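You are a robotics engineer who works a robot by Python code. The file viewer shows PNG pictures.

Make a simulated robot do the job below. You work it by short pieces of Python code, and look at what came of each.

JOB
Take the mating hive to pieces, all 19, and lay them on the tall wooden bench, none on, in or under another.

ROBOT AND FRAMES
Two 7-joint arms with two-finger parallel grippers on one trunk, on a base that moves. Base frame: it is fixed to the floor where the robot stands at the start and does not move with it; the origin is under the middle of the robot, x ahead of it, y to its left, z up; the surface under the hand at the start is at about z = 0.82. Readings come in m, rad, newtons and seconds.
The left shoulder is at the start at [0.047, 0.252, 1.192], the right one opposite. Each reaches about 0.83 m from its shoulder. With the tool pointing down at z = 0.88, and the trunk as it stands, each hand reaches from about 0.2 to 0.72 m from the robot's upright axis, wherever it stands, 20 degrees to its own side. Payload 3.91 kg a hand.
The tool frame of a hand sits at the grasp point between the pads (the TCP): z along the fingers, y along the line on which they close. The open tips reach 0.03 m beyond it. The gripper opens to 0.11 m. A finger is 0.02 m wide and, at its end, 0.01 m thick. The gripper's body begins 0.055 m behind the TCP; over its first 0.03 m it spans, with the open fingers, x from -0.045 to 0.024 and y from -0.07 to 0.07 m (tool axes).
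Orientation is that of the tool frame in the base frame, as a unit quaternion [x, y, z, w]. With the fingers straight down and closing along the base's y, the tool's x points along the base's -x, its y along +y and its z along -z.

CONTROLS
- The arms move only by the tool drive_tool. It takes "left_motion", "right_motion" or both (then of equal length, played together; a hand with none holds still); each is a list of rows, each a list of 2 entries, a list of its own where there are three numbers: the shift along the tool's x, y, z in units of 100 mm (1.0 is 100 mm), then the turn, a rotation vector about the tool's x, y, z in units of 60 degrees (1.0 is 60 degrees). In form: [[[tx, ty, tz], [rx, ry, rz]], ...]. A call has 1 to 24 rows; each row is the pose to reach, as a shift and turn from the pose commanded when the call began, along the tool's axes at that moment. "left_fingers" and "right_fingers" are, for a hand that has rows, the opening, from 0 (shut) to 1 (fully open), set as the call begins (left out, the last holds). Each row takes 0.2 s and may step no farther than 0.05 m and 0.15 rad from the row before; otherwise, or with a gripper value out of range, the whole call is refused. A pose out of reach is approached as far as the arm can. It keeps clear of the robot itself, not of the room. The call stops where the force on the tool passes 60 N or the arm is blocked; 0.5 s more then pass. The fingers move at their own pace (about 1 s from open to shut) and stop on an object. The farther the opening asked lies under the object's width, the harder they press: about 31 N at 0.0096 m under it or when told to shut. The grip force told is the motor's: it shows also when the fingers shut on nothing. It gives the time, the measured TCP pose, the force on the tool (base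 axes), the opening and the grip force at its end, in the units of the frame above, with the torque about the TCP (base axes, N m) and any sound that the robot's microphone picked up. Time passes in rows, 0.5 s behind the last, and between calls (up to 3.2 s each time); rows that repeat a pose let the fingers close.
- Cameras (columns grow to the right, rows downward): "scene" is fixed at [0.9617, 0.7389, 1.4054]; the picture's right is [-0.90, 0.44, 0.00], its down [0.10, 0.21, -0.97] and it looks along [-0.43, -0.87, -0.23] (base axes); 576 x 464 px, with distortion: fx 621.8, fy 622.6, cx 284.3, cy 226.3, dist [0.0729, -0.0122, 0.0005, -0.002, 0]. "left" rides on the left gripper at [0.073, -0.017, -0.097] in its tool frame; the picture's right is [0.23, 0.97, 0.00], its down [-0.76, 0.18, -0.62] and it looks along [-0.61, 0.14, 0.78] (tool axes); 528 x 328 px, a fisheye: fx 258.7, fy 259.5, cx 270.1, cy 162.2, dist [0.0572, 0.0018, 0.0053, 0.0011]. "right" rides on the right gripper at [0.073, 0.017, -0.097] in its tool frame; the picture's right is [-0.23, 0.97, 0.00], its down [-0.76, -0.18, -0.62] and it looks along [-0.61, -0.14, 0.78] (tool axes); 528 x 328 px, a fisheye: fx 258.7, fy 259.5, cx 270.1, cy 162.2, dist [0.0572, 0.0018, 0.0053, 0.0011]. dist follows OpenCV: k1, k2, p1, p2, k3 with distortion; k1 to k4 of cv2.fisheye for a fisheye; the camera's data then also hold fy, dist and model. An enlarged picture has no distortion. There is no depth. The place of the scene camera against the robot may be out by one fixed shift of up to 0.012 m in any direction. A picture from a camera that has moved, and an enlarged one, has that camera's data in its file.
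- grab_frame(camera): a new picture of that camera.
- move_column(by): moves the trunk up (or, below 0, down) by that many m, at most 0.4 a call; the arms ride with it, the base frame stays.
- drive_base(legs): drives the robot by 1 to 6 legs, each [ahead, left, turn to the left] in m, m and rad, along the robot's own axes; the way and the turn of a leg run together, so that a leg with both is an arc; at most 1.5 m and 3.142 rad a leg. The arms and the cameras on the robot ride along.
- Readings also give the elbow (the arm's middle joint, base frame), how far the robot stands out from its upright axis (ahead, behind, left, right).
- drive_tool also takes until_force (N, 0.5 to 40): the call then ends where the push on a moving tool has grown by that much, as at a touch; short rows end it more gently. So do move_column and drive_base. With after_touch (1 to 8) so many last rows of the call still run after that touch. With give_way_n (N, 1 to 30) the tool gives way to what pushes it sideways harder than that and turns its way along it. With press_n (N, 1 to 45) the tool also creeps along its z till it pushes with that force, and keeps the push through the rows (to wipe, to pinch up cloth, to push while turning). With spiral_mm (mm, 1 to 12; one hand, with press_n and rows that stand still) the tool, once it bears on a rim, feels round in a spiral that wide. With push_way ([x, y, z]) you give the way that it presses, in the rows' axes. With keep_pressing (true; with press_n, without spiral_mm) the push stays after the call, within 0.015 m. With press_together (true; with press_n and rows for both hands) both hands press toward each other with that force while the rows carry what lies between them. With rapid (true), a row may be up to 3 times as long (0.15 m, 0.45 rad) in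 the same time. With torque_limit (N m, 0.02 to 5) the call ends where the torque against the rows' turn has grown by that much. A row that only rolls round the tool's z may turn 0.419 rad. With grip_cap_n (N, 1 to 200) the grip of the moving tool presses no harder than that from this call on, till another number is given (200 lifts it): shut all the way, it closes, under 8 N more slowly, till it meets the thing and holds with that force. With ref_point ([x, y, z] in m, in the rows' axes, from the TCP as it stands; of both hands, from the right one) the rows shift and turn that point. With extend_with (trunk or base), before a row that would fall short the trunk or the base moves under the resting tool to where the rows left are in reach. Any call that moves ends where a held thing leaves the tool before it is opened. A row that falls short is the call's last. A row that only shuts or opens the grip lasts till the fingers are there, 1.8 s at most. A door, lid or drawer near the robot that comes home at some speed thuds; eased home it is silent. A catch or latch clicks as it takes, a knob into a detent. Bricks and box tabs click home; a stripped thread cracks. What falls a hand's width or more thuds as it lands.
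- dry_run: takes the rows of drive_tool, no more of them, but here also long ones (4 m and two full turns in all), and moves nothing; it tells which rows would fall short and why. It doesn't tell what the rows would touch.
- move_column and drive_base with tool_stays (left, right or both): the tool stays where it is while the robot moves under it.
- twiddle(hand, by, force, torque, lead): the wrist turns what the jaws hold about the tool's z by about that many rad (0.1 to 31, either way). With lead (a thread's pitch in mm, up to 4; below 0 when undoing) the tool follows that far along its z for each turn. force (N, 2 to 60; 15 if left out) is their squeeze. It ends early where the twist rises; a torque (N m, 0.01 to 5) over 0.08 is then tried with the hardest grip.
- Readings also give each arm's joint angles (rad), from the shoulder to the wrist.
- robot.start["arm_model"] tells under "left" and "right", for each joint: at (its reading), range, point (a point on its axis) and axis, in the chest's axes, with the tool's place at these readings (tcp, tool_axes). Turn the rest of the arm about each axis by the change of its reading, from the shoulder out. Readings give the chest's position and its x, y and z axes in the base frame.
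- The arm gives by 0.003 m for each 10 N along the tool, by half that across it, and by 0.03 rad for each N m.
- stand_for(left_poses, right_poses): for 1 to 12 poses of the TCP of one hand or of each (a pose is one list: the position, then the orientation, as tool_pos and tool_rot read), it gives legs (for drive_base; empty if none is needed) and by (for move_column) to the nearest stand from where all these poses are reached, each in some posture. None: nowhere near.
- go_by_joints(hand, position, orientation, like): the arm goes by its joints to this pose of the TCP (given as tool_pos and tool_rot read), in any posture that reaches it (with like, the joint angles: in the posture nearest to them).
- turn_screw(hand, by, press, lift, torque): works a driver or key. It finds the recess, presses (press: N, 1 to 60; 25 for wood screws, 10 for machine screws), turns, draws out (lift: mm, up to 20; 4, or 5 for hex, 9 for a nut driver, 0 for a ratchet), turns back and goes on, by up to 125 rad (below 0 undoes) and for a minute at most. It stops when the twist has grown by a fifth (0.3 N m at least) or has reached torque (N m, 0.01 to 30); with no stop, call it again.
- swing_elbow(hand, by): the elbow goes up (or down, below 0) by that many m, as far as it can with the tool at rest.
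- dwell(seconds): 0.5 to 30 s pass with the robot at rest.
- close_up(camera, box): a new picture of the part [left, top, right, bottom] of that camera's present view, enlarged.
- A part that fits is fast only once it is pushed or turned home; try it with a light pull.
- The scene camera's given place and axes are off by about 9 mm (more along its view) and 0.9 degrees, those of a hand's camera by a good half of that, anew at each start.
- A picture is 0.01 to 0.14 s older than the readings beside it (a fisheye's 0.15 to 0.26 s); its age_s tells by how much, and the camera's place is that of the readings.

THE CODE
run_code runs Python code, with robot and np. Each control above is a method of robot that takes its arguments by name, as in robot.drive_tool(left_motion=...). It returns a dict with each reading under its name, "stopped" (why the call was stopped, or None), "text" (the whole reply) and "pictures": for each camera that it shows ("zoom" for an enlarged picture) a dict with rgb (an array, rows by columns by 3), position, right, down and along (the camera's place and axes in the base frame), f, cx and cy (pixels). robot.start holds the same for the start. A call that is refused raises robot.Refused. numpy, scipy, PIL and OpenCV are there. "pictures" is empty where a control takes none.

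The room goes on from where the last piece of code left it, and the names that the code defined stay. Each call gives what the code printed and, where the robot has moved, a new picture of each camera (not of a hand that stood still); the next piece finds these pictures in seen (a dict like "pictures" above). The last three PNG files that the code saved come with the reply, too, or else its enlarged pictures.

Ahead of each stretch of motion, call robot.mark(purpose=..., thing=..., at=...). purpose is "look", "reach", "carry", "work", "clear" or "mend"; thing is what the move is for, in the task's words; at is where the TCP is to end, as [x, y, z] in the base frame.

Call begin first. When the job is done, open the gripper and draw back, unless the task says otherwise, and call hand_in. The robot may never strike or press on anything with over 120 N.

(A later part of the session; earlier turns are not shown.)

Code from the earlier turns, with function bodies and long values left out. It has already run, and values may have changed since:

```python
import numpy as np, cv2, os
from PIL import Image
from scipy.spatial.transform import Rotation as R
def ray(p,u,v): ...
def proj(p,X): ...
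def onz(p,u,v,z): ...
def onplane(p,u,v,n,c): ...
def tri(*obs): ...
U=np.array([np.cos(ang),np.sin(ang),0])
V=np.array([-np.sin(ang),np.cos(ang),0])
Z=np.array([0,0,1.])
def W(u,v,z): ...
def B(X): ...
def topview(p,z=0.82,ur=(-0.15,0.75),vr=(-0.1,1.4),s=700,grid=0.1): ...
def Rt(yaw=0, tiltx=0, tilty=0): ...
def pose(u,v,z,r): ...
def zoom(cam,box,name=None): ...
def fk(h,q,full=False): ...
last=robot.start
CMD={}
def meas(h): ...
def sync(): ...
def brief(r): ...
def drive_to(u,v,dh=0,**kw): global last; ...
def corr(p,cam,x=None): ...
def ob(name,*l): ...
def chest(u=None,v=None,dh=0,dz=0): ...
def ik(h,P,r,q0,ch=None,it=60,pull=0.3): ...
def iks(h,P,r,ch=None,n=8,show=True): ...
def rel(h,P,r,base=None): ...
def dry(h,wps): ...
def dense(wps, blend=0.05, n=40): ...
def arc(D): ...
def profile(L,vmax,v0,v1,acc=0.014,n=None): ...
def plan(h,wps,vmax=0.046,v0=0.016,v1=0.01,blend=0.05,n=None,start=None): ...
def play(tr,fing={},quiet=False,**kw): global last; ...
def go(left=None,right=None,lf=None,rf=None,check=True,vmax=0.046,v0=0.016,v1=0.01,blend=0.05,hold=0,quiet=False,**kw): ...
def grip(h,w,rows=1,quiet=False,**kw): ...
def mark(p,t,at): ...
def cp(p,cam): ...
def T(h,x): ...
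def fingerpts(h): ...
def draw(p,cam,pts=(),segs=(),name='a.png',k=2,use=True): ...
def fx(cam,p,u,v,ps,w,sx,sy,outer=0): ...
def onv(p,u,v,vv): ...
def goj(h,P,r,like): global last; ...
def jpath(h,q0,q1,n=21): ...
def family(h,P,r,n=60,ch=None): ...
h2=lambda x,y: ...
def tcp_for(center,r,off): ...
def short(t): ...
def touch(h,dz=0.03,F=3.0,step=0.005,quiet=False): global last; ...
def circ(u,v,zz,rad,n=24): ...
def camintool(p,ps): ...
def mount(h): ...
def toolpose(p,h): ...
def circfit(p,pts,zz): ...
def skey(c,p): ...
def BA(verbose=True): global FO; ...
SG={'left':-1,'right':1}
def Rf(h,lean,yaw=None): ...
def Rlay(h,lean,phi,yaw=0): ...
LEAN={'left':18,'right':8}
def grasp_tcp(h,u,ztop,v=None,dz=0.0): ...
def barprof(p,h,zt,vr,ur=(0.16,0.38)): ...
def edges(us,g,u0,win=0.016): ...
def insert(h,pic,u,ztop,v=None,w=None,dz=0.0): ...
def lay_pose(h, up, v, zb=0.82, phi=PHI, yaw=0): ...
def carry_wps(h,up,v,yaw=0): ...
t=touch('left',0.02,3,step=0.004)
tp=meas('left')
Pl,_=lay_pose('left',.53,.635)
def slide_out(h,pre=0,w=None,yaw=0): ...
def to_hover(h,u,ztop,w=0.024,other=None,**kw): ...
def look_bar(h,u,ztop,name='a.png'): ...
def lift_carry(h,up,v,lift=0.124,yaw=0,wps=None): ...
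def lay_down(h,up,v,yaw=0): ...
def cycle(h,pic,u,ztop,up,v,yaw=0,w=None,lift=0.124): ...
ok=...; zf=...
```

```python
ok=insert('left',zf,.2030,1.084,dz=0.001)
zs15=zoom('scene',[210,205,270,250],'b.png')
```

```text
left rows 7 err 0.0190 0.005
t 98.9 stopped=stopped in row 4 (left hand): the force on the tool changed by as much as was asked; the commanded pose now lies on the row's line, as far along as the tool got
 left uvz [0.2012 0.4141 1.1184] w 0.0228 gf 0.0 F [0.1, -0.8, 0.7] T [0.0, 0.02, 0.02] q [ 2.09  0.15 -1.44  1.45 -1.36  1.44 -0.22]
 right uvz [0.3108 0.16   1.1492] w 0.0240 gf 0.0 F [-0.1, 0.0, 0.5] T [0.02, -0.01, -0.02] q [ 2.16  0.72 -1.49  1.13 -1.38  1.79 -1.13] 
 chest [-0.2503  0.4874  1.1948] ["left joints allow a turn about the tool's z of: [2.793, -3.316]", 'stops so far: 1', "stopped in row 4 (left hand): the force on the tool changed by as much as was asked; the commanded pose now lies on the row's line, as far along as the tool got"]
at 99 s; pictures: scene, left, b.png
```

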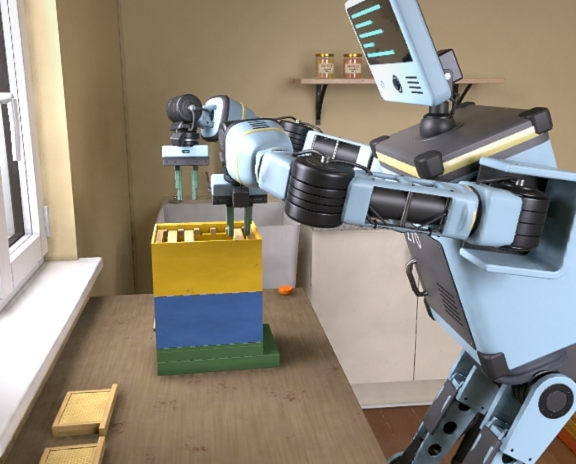

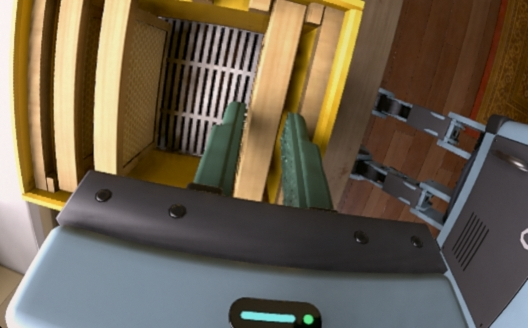

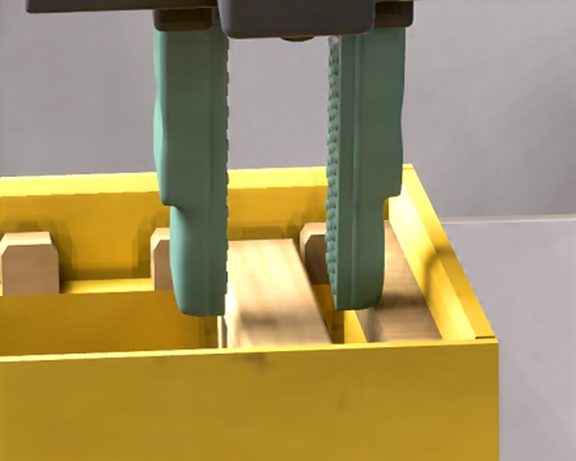

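```python
zf=look_bar('left',.203,1.084)
zq=zoom('left',[255,85,335,165]);tp=toolpose(zq,'left')
draw(zq,'left',[tp[0]+tp[1].apply([x,y,.03]) for x in (-.01,.01) for y in (.0114,.0214)],name='b.png')
```

```text
tip [0.2015 0.4031 1.0897]
[(0.1804, -6), (0.1814, -7), (0.1828, 13), (0.1858, -8), (0.1908, 15), (0.1918, 28), (0.2108, -19), (0.2118, -11), (0.2122, 30), (0.2146, -54), (0.217, 55), (0.2194, -52), (0.2218, 53), (0.2242, -44), (0.2266, 53), (0.229, -43)]
[(0.1802, -7), (0.1826, 14), (0.1854, -9), (0.1908, 15), (0.1916, 31), (0.2104, -19), (0.2114, -14), (0.212, 19), (0.2144, -35), (0.2168, 39), (0.2194, -36), (0.2216, 41), (0.2242, -32), (0.2264, 40), (0.229, -32)]
at 99 s; pictures: a.png, b.png
```

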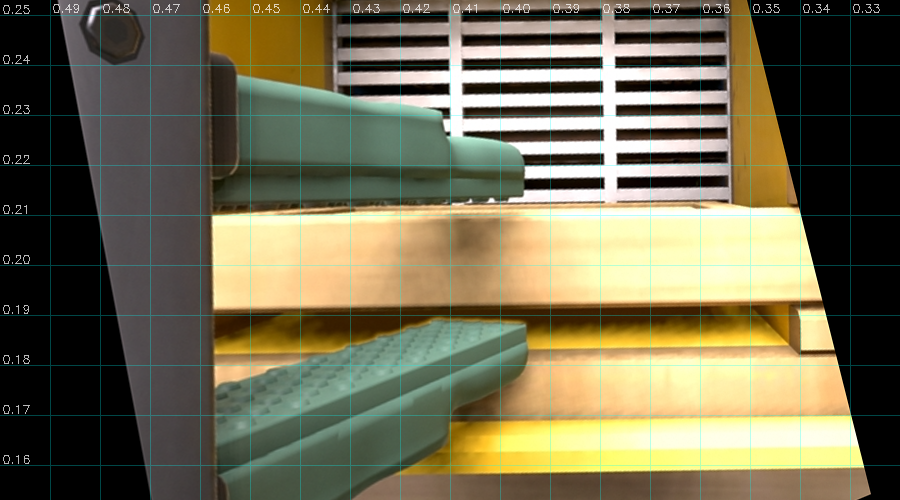

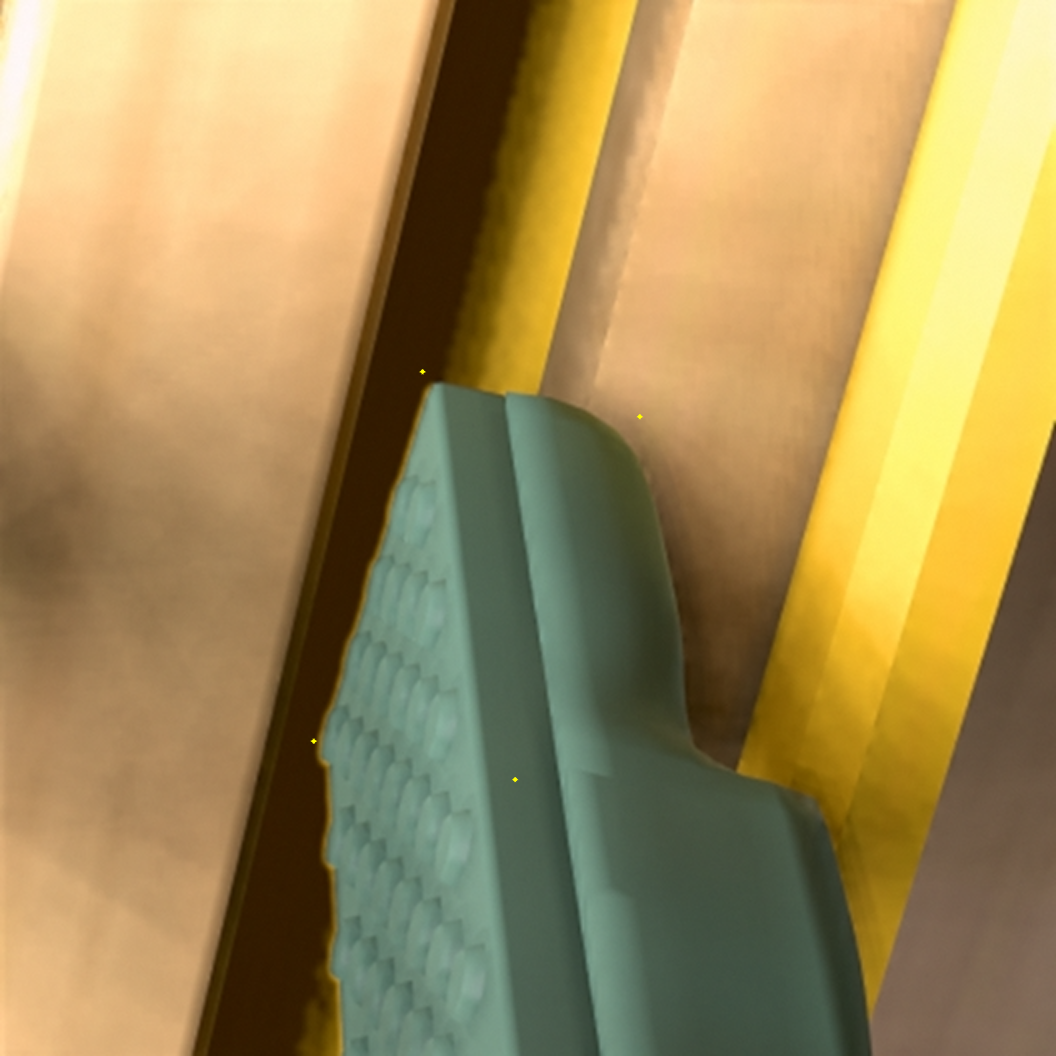

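```python
CMD['left']=toolpose(zf,'left');P,r=CMD['left']
P1=P+0.0008*U
rows=[(P1+0.001*Z,r)]+[(P1-d*Z,r) for d in (0.002,0.005,0.009,0.013,0.017,0.019)]
ok=play({'left':rows},until_force=5)
zs15=zoom('scene',[210,205,270,250],'b.png')
```

```text
left rows 7 err 0.0188 0.003
t 100.2 stopped=stopped in row 4 (left hand): the force on the tool changed by as much as was asked; the commanded pose now lies on the row's line, as far along as the tool got
 left uvz [0.2015 0.4147 1.1178] w 0.0228 gf 0.1 F [-0.1, -0.2, 0.6] T [0.0, 0.05, 0.0] q [ 2.09  0.15 -1.44  1.45 -1.37  1.44 -0.22]
 right uvz [0.3108 0.1601 1.1494] w 0.0240 gf 0.1 F [-0.2, -0.7, 0.5] T [0.01, -0.01, -0.01] q [ 2.16  0.72 -1.49  1.13 -1.38  1.79 -1.13] 
 chest [-0.2504  0.4874  1.1949] ["left joints allow a turn about the tool's z of: [2.793, -3.316]", 'stops so far: 1', "stopped in row 4 (left hand): the force on the tool changed by as much as was asked; the commanded pose now lies on the row's line, as far along as the tool got"]
at 100 s; pictures: scene, b.png
```

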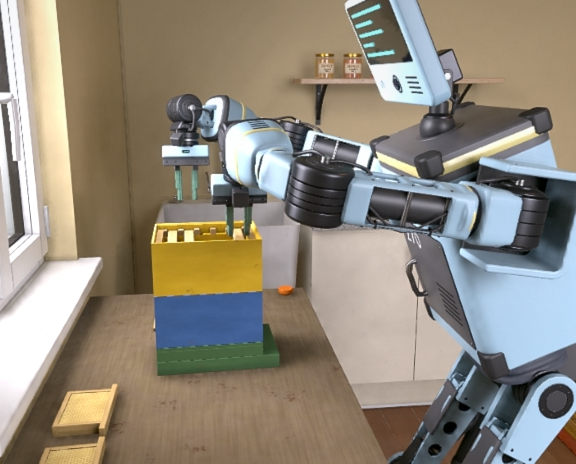

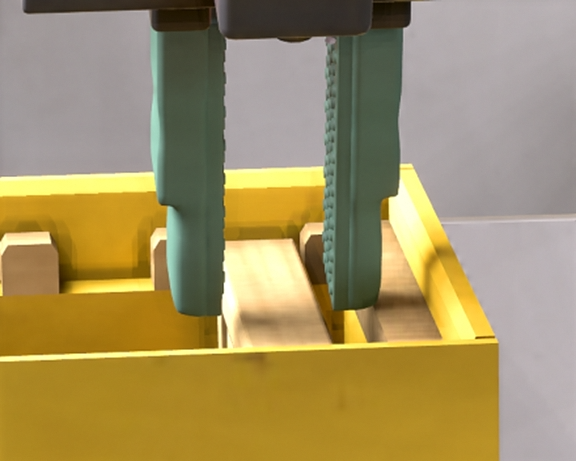

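```python
zs16=zoom('scene',[236,226,256,244]);draw(zs16,'scene',name='a.png')
zq=zoom('left',[255,95,325,165]);tp=toolpose(zq,'left');print(B(tp[0]+tp[1].apply([0,0,.03])))
draw(zq,'left',[tp[0]+tp[1].apply([x,y,.03]) for x in (-.01,.01) for y in (.0114,.0214)],name='b.png')
us,g=barprof(zq,'left',1.084,(.38,.39));print(edges(us,g,.19,.015))
```

```text
[0.202  0.404  1.0892]
[(0.1774, -3), (0.1806, -7), (0.1814, -6), (0.1828, 9), (0.1838, -5), (0.1856, -6), (0.1872, -4), (0.1908, 6), (0.1918, 13), (0.1932, -4), (0.1964, -4), (0.1994, -4), (0.2026, -4)]
at 100 s; pictures: a.png, b.png
```

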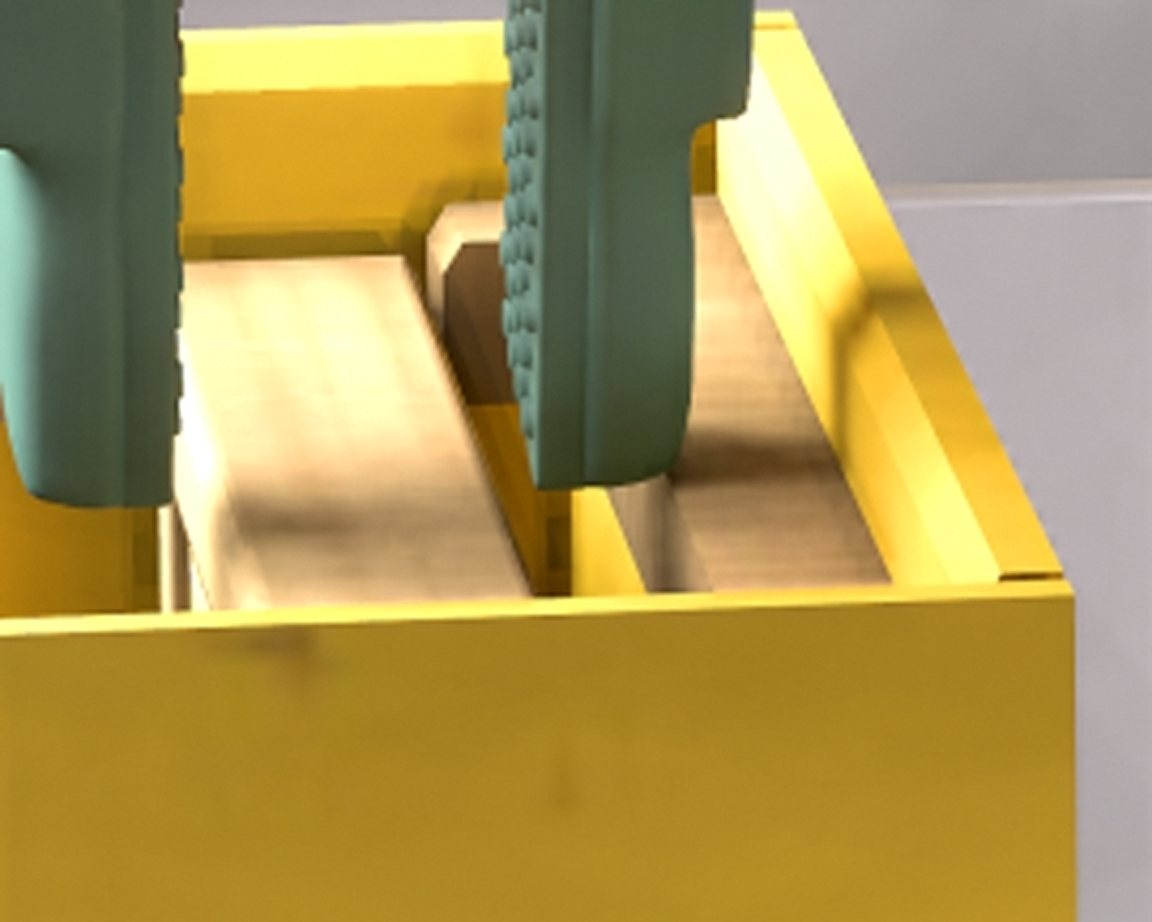

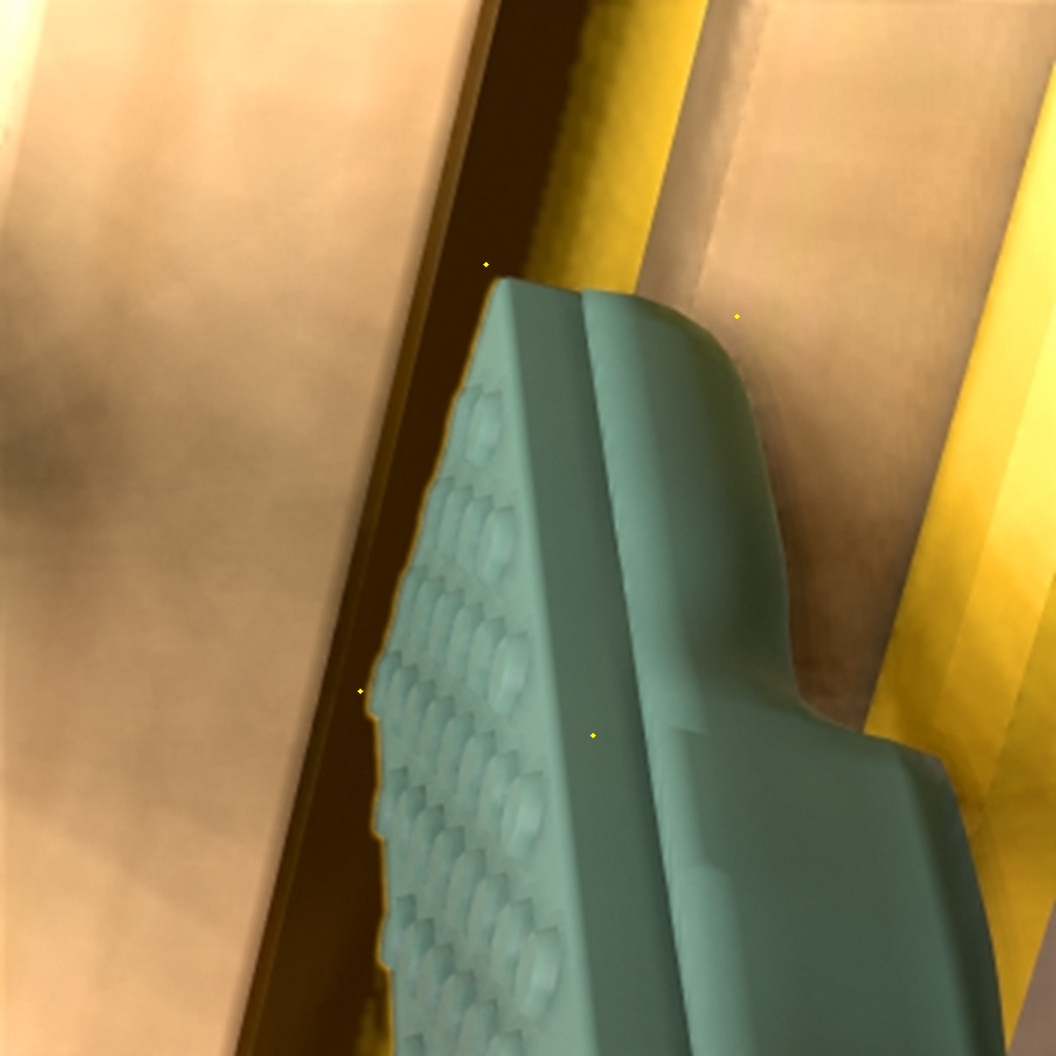

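```python
CMD['left']=toolpose(zq,'left');P,r=CMD['left']
P1=P+0.0012*U
rows=[(P1+0.0015*Z,r)]+[(P1-d*Z,r) for d in (0.001,0.004,0.008,0.012,0.016,0.0185)]
ok=play({'left':rows},until_force=5)
zs16=zoom('scene',[236,226,256,244],'a.png')
```

```text
left rows 7 err 0.0149 0.004
t 101.7 stopped=stopped in row 5 (left hand): the force on the tool changed by as much as was asked; the commanded pose now lies on the row's line, as far along as the tool got
 left uvz [0.2033 0.414  1.1141] w 0.0228 gf 0.1 F [0.9, -0.7, 0.9] T [0.0, 0.0, 0.03] q [ 2.08  0.15 -1.44  1.44 -1.37  1.44 -0.23]
 right uvz [0.3108 0.16   1.1493] w 0.0240 gf 0.0 F [0.3, 0.0, 0.7] T [-0.02, 0.04, -0.01] q [ 2.16  0.72 -1.49  1.13 -1.38  1.79 -1.13] 
 chest [-0.2504  0.4874  1.1949] ["left joints allow a turn about the tool's z of: [2.793, -3.316]", 'stops so far: 1', "stopped in row 5 (left hand): the force on the tool changed by as much as was asked; the commanded pose now lies on the row's line, as far along as the tool got"]
at 102 s; pictures: scene, a.png
```

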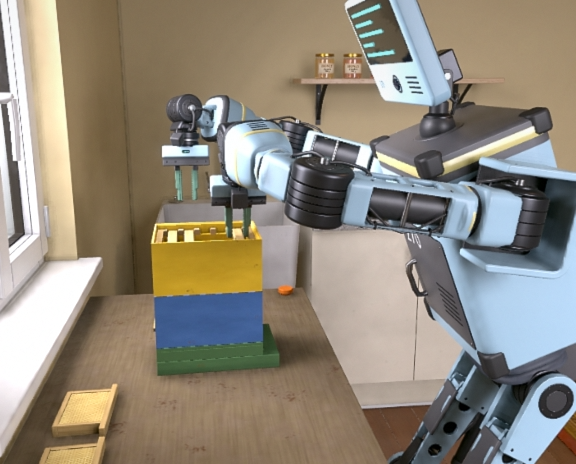

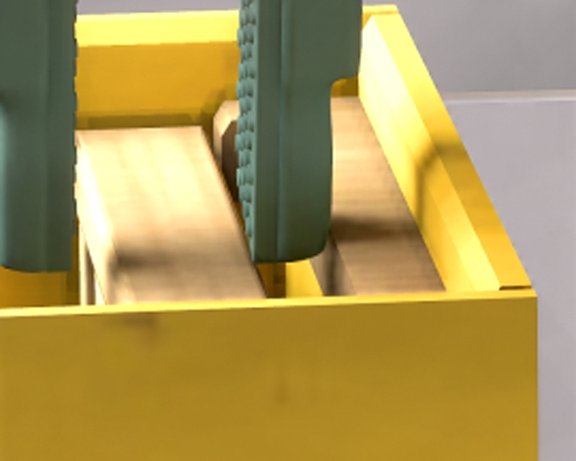

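```python
zq=zoom('left',[255,95,325,165]);tp=toolpose(zq,'left');print(B(tp[0]+tp[1].apply([0,0,.03])))
us,g=barprof(zq,'left',1.084,(.38,.39));print(edges(us,g,.19,.015))
CMD['left']=tp;P,r=tp
mark('work','frame of the mating hive',P+0.002*U)
play({'left':[(P+0.001*U-0.0008*Z,r),(P+0.002*U-0.0008*Z,r)]})
zs16=zoom('scene',[236,226,256,244],'a.png')
zq2=zoom('left',[255,95,325,165],'b.png');tp=toolpose(zq2,'left');print(B(tp[0]+tp[1].apply([0,0,.03])))
us,g=barprof(zq2,'left',1.084,(.38,.39));print(edges(us,g,.19,.015))
```

```text
[0.2023 0.404  1.0874]
[(0.1756, -3), (0.1786, -7), (0.1794, -5), (0.181, 9), (0.1818, -4), (0.1842, -6), (0.186, -4), (0.189, 6), (0.1898, 14), (0.1912, -4), (0.1944, -4), (0.1974, -3), (0.2006, -4), (0.2038, -4)]
left rows 2 err 0.0020 0.003
t 102.1 stopped=None
 left uvz [0.2044 0.4144 1.1168] w 0.0228 gf 0.1 F [0.5, -0.8, 0.5] T [0.01, 0.0, -0.01] q [ 2.08  0.15 -1.44  1.44 -1.37  1.44 -0.23]
 right uvz [0.311  0.1599 1.1493] w 0.0240 gf 0.0 F [0.5, 0.8, 0.5] T [0.01, 0.06, 0.02] q [ 2.16  0.72 -1.49  1.13 -1.38  1.79 -1.13] 
 chest [-0.2502  0.4874  1.1949] ["left joints allow a turn about the tool's z of: [2.793, -3.316]", 'stops so far: 1']
[0.2046 0.403  1.0864]
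[(0.176, -3), (0.1792, -3), (0.1808, -6), (0.182, -7), (0.1834, 11), (0.1854, -6), (0.1864, -8), (0.1882, -5), (0.1912, 8), (0.1922, 18), (0.195, -3), (0.198, -4), (0.2012, -4), (0.2044, -4)]
at 102 s; pictures: scene, a.png, b.png
```

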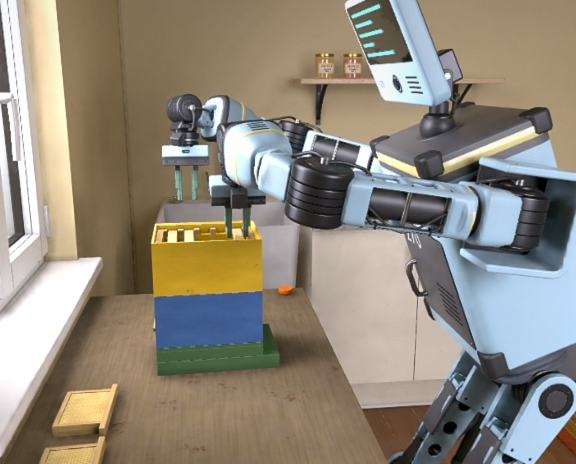

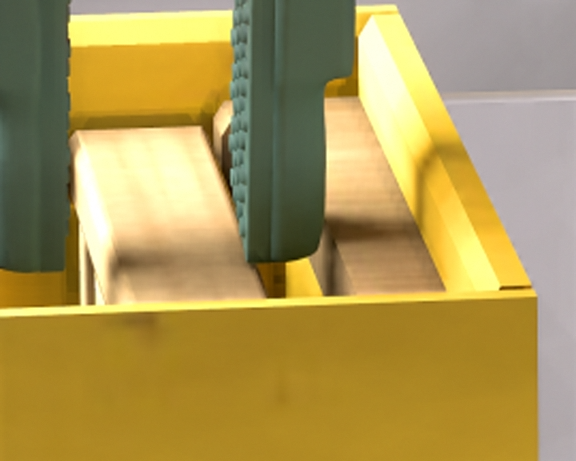

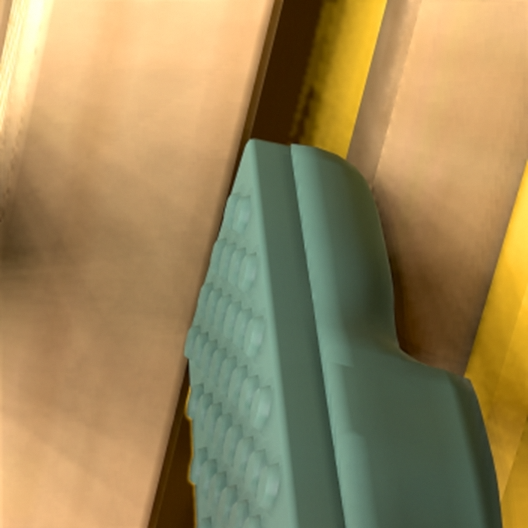

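```python
P,r=CMD['left'];mark('reach','frame of the mating hive',P-0.002*U-0.016*Z)
play({'left':[(P-0.0015*U+0.001*Z,r),(P-0.003*U+0.001*Z,r)]},until_force=3)
zs16=zoom('scene',[236,226,256,244],'a.png')
zq2=zoom('left',[255,95,325,165],'b.png');tp=toolpose(zq2,'left');print(B(tp[0]+tp[1].apply([0,0,.03])))
us,g=barprof(zq2,'left',1.084,(.38,.39));print(edges(us,g,.19,.015))
```

```text
left rows 2 err 0.0030 0.003
t 102.9 stopped=None
 left uvz [0.2036 0.4146 1.1173] w 0.0228 gf 0.0 F [0.5, -0.2, 0.1] T [0.01, 0.0, -0.01] q [ 2.09  0.15 -1.44  1.45 -1.37  1.44 -0.23]
 right uvz [0.3109 0.16   1.1493] w 0.0240 gf 0.0 F [0.2, 0.7, 0.7] T [0.02, 0.0, 0.02] q [ 2.16  0.72 -1.49  1.13 -1.38  1.79 -1.13] 
 chest [-0.2503  0.4874  1.1949] ["left joints allow a turn about the tool's z of: [2.793, -3.316]", 'stops so far: 1']
[0.2016 0.4043 1.0886]
[(0.1758, -3), (0.178, -4), (0.179, -9), (0.1806, 9), (0.1822, -5), (0.1836, -6), (0.1854, -4), (0.1886, 5), (0.1896, 13), (0.1914, -3), (0.1946, -4), (0.1978, -4), (0.2008, -4), (0.204, -4)]
at 103 s; pictures: scene, a.png, b.png
```

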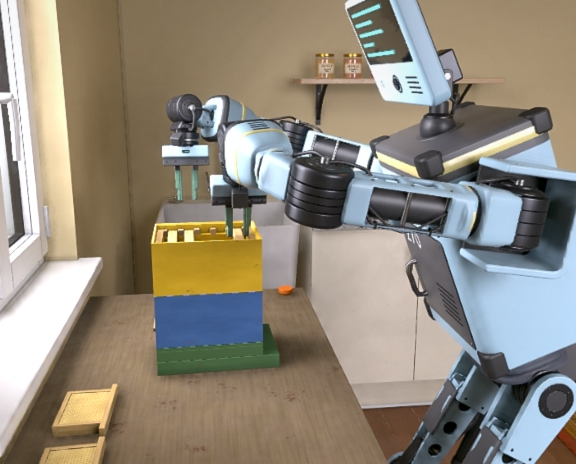

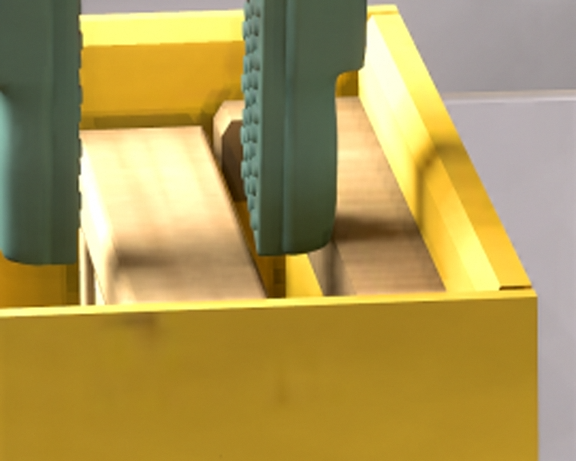

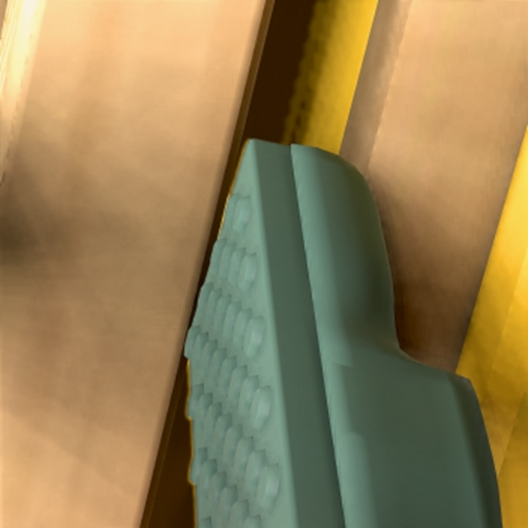

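```python
P,r=CMD['left'];P1=P-0.001*U
rows=[(P1,r)]+[(P1-d*Z,r) for d in (0.002,0.005,0.009,0.013,0.0165)]
ok=play({'left':rows},until_force=7)
zs16=zoom('scene',[230,220,262,246],'a.png')
```

```text
left rows 6 err 0.0143 0.002
t 104.3 stopped=stopped in row 4 (left hand): the force on the tool changed by as much as was asked; the commanded pose now lies on the row's line, as far along as the tool got
 left uvz [0.2021 0.4146 1.1137] w 0.0230 gf 0.0 F [1.8, 0.2, -1.7] T [-0.05, -0.05, 0.01] q [ 2.08  0.16 -1.44  1.46 -1.38  1.43 -0.22]
 right uvz [0.3112 0.1601 1.1491] w 0.0240 gf 0.0 F [-0.4, 0.7, 0.1] T [0.01, -0.02, 0.0] q [ 2.16  0.72 -1.49  1.13 -1.38  1.79 -1.13] 
 chest [-0.2499  0.4875  1.1949] ["left joints allow a turn about the tool's z of: [2.793, -3.316]", 'stops so far: 1', "stopped in row 4 (left hand): the force on the tool changed by as much as was asked; the commanded pose now lies on the row's line, as far along as the tool got"]
at 104 s; pictures: scene, a.png
```

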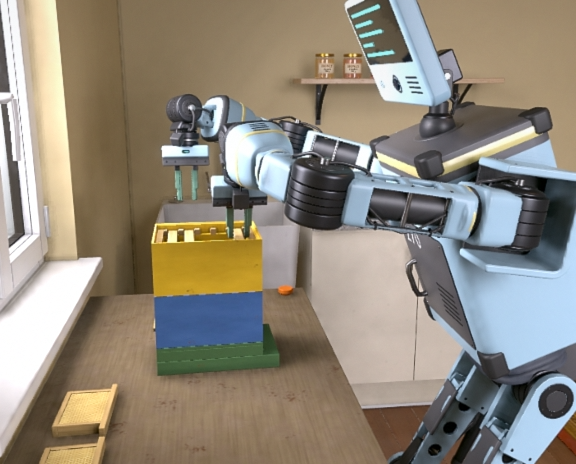

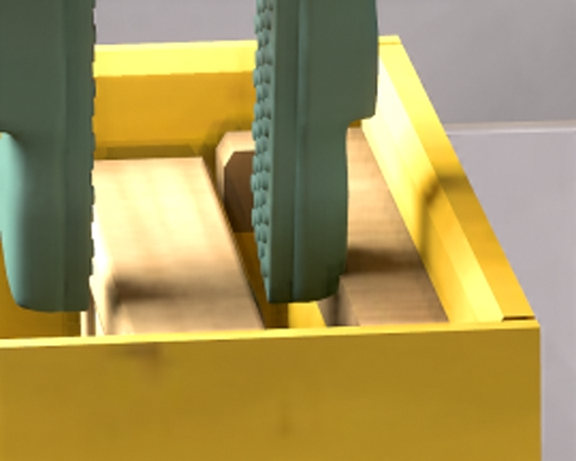

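```python
P,r=CMD['left']
rows=[(P+a*U-d*Z,r) for a,d in ((.0008,.001),(.0014,.004),(.0018,.008),(.002,.012),(.002,.015))]
ok=play({'left':rows},until_force=7)
zs16=zoom('scene',[230,220,262,246],'a.png')
```

```text
left rows 5 err 0.0024 0.003
t 105.7 stopped=None
 left uvz [0.2019 0.4139 1.0993] w 0.0233 gf 0.3 F [-0.4, -0.3, -0.2] T [-0.01, 0.03, 0.01] q [ 2.06  0.16 -1.45  1.47 -1.4   1.41 -0.22]
 right uvz [0.3111 0.16   1.149 ] w 0.0240 gf 0.0 F [-0.6, -0.8, -0.2] T [-0.01, 0.01, -0.01] q [ 2.16  0.72 -1.49  1.13 -1.38  1.79 -1.13] 
 chest [-0.2502  0.4874  1.1949] ["left joints allow a turn about the tool's z of: [2.793, -3.316]", 'stops so far: 1']
at 106 s; pictures: scene, left, a.png
```

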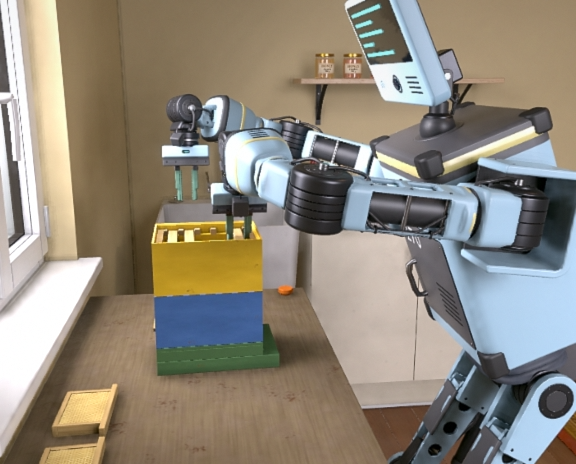

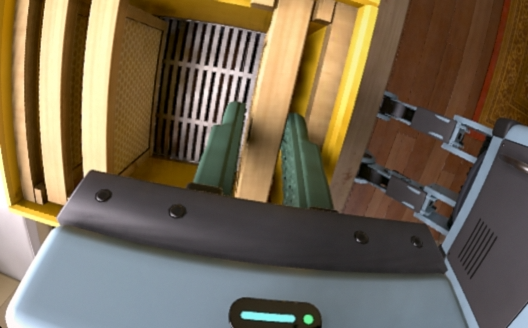

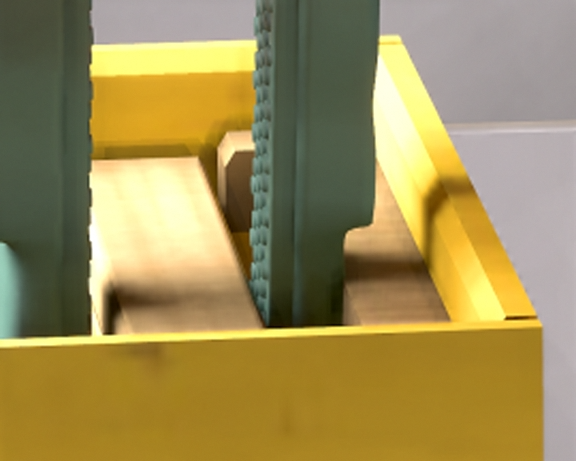

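```python
CMD['left']=(CMD['left'][0],CMD['left'][1])
grip('left',0,quiet=True);print(last['left_width'],last['left_ft_force'])
CMD['left']=toolpose(robot.grab_frame(camera='left')['pictures']['left'],'left')
ok=lift_carry('left',.53,.995) and lay_down('left',.53,.995)
print(ok);brief(last)
```

```text
0.019 [-2.9, 1.2, 0.3]
NOT MOVED left hand would fall short: row 23, 24 (row 23: the arm is stretched; short by 0.017 m and 0.017 rad; the last pose is in reach with the trunk moved by -0.05 m; with extend_with the robot looks for a place from which the rows are in reach)
False
t 106.3 stopped=None
 left uvz [0.2016 0.4138 1.0994] w 0.0190 gf 31.5 F [-2.9, 1.2, 0.3] T [0.03, 0.02, -0.02] q [ 2.06  0.16 -1.45  1.47 -1.39  1.41 -0.22]
 right uvz [0.3105 0.16   1.1495] w 0.0240 gf 0.1 F [-0.5, 0.5, 0.0] T [0.0, 0.01, -0.01] q [ 2.16  0.72 -1.49  1.13 -1.38  1.79 -1.13] 
 chest [-0.2507  0.4875  1.1949] ["left joints allow a turn about the tool's z of: [2.793, -3.316]", 'stops so far: 1']
at 106 s; pictures: scene, left
```

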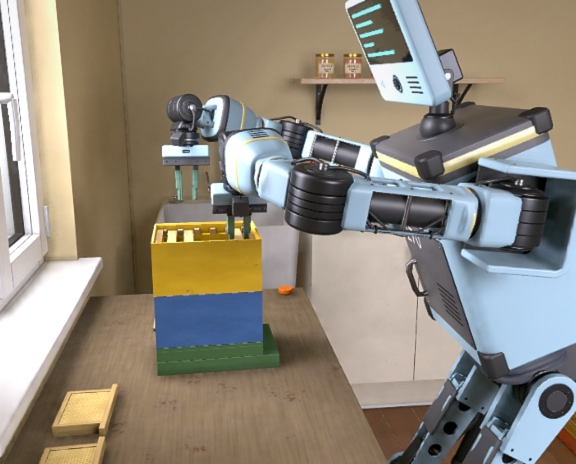

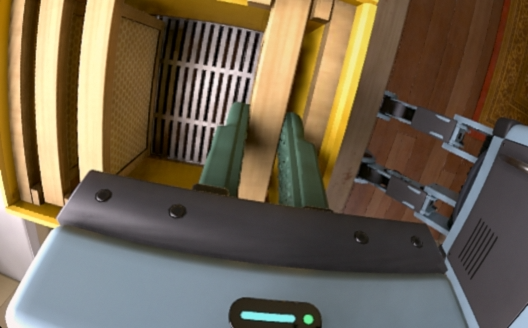

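```python
def try_spot(h,up,v,yaw,lift=0.124):
    P,r=CMD[h];top=(P+lift*Z,r);keep=CMD[h];CMD[h]=top;wp=carry_wps(h,up,v,yaw);CMD[h]=keep
    return short(dry(h,[top]+[w[:2] for w in wp]+[lay_pose(h,up+0.004,v,0.812,yaw=yaw)]))
best=None
for sp in [(.525,.995,5),(.52,.995,5),(.515,.995,5),(.51,.995,5),(.505,.995,5)]:
    t=try_spot('left',*sp);print(sp,t)
    if t=='OK':best=sp;break
if best:
    ok=lift_carry('left',best[0],best[1],yaw=best[2]) and lay_down('left',*best)
    print(ok);brief(last)
```

```text
(0.525, 0.995, 5) row 5 (row 5: the arm is stretched; short by 0.004 m and 0.0 rad; the last pose is in reach with the trunk moved by -0.15 m; with 
(0.52, 0.995, 5) OK
touch offset [ 0.0006  0.0009 -0.0003] w 0.019
True
t 116.2 stopped=None
 left uvz [0.4074 0.9932 0.9085] w 0.0965 gf 0.1 F [-1.0, 0.5, -0.2] T [-0.03, 0.02, 0.03] q [ 1.36  0.94 -1.09  0.94 -1.23  0.52 -2.1 ]
 right uvz [0.3113 0.1598 1.1489] w 0.0240 gf 0.1 F [0.2, 0.3, 0.1] T [-0.01, -0.02, 0.01] q [ 2.16  0.72 -1.49  1.13 -1.38  1.79 -1.13] 
 chest [-0.25    0.4873  1.1962] ["left joints allow a turn about the tool's z of: [0.873, -6.109]", 'stops so far: 1']
at 116 s; pictures: scene, left
```

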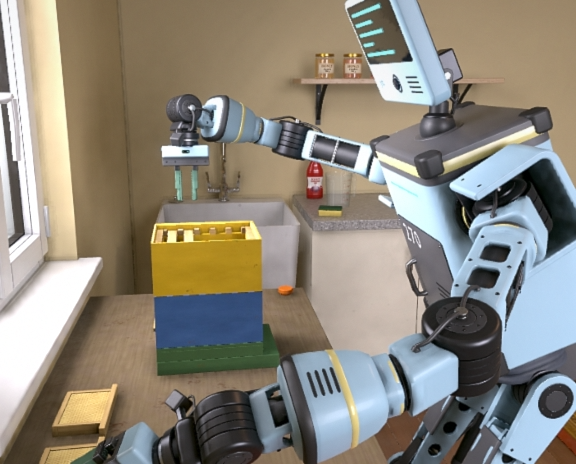

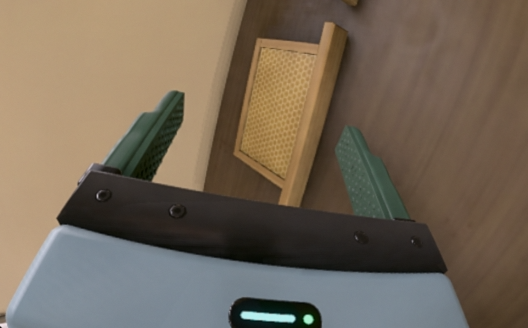

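```python
Pg,rg=grasp_tcp('right',.3035,1.084);mark('reach','frame of the mating hive',Pg)
CMD['right']=toolpose(robot.grab_frame(camera='right')['pictures']['right'],'right')
ok=go(right=[(Pg+0.06*Z-0.04*V,rg,0.03),(Pg+0.03*Z,rg)],rf=0.024)
zf=look_bar('right',.3035,1.084)
zs16=zoom('scene',[150,205,215,250],'b.png')
```

```text
right rows 9 err 0.0043 0.002
t 118.3 stopped=None
 left uvz [0.4063 0.9931 0.9073] w 0.0965 gf 0.1 F [0.0, -0.1, -0.2] T [-0.04, -0.02, -0.01] q [ 1.35  0.93 -1.08  0.92 -1.22  0.52 -2.12]
 right uvz [0.3008 0.4061 1.1322] w 0.0240 gf 0.0 F [-0.1, 0.3, 0.1] T [0.01, 0.0, 0.0] q [ 2.12  0.29 -1.48  1.16 -1.37  1.67 -0.7 ] 
 chest [-0.2504  0.4879  1.1992] ["right joints allow a turn about the tool's z of: [4.014, -2.269]", 'stops so far: 1']
tip [0.3008 0.4123 1.1027]
[(0.277, -34), (0.279, 52), (0.2816, -39), (0.2838, 46), (0.2864, -33), (0.2886, 30), (0.2912, -26), (0.2934, 22), (0.2958, -14), (0.2968, 24), (0.2976, 24), (0.3164, -50), (0.3174, 7), (0.3196, -10), (0.3256, 6), (0.3272, 12)]
[(0.2772, -26), (0.2792, 39), (0.2818, -28), (0.284, 34), (0.2866, -24), (0.2888, 24), (0.2914, -19), (0.2934, 18), (0.296, -9), (0.2968, 18), (0.2978, 35), (0.3164, -48), (0.3198, -7), (0.322, 6), (0.3258, 6), (0.3272, 8)]
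at 118 s; pictures: scene, right, a.png, b.png
```

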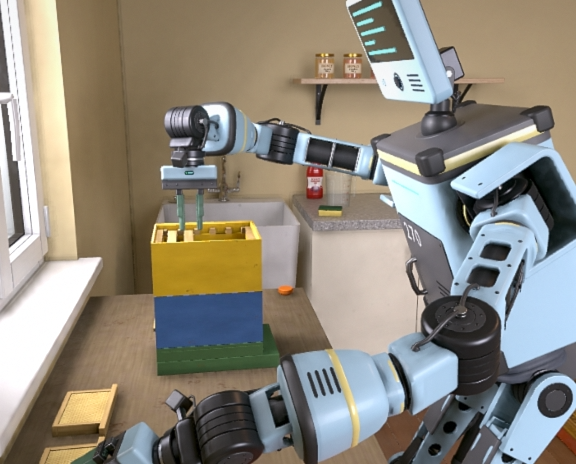

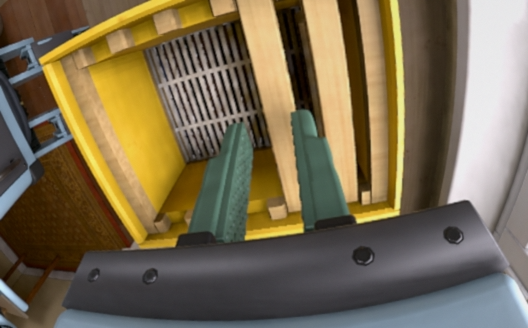

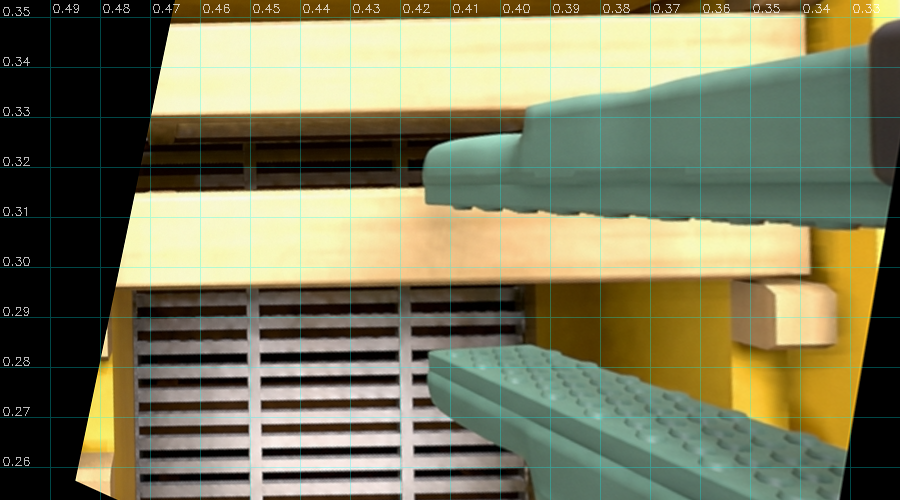

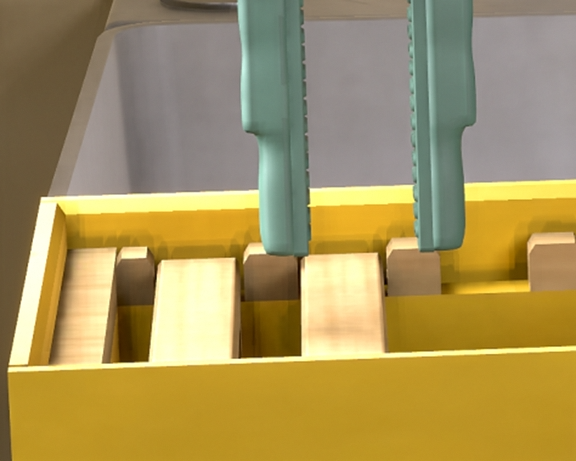

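```python
def cycle(h,pic,u,ztop,up,v,yaw=0,w=None,lift=0.124,vg=None,dz=0):
    if not insert(h,pic,u,ztop,v=vg,w=w,dz=dz): return False
    grip(h,0,quiet=True);print('grip',last[h+'_width'],last[h+'_ft_force'])
    if not 0.016<last[h+'_width']<0.021: return False
    return lift_carry(h,up,v,lift,yaw) and lay_down(h,up,v,yaw)
ok=cycle('right',zf,.3062,1.085,.53,.08,vg=.413)
print(ok);brief(last)
```

```text
right rows 7 err 0.0021 0.002
t 120.1 stopped=None
 left uvz [0.4064 0.9928 0.9074] w 0.0965 gf 0.1 F [0.8, -0.3, 0.5] T [0.03, 0.02, 0.02] q [ 1.35  0.93 -1.08  0.92 -1.22  0.52 -2.12]
 right uvz [0.3079 0.4093 1.0994] w 0.0240 gf 0.0 F [-0.3, 0.3, -0.2] T [0.01, 0.02, -0.01] q [ 2.07  0.29 -1.5   1.15 -1.4   1.62 -0.71] 
 chest [-0.2503  0.4876  1.1992] ["right joints allow a turn about the tool's z of: [4.014, -2.269]", 'stops so far: 1']
grip 0.019 [-2.6, 1.2, 0.9]
touch offset [ 0.0018 -0.001  -0.0007] w 0.019
True
t 129.2 stopped=None
 left uvz [0.4062 0.9928 0.9073] w 0.0965 gf 0.0 F [-0.1, -0.8, 0.1] T [0.02, 0.01, 0.05] q [ 1.36  0.95 -1.09  0.94 -1.22  0.52 -2.1 ]
 right uvz [0.4198 0.0754 0.9073] w 0.0955 gf 0.1 F [-0.1, -0.1, 0.2] T [-0.02, 0.0, 0.0] q [ 1.56  0.92 -1.47  1.22 -2.01  0.39 -1.11] 
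 chest [-0.2494  0.4872  1.1957] ["right joints allow a turn about the tool's z of: [5.236, -3.316]", 'stops so far: 1']
at 129 s; pictures: scene, right
```

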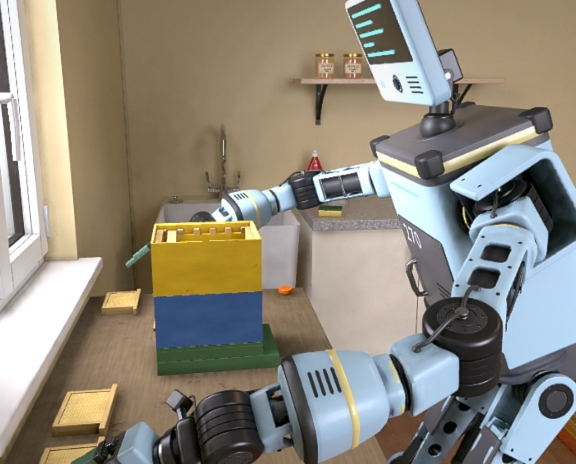

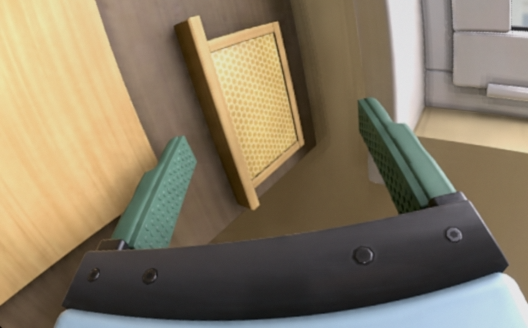

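```python
LEAN['right']=24
CMD['right']=toolpose(robot.grab_frame(camera='right')['pictures']['right'],'right')
ok=to_hover('right',.3365,1.084,w=0.0228)
zf=look_bar('right',.345,1.084)
zs16=zoom('scene',[152,218,192,246]);draw(zs16,'scene',name='b.png')
```

```text
right rows 14 err 0.0032 0.004
t 132.5 stopped=None
 left uvz [0.4064 0.993  0.9076] w 0.0965 gf 0.0 F [-0.9, 0.0, 0.1] T [0.0, -0.03, 0.0] q [ 1.36  0.94 -1.09  0.94 -1.22  0.52 -2.1 ]
 right uvz [0.337  0.4007 1.1302] w 0.0232 gf 0.1 F [-0.1, 0.1, -0.2] T [-0.02, -0.02, -0.02] q [ 2.06  0.33 -1.41  1.02 -1.26  1.53 -0.87] 
 chest [-0.2494  0.4875  1.1958] ["right joints allow a turn about the tool's z of: [4.014, -2.094]", 'stops so far: 1']
tip [0.3375 0.4132 1.1019]
[(0.3176, 39), (0.3204, -29), (0.3226, 31), (0.3252, -25), (0.3274, 22), (0.3302, -18), (0.3324, 18), (0.3334, 24), (0.3512, -7), (0.3522, -40), (0.3546, -7), (0.3588, 8), (0.362, 38)]
[(0.3334, 36), (0.3512, -8), (0.3524, -37), (0.3608, 6), (0.362, 38)]
at 132 s; pictures: scene, right, a.png, b.png
```

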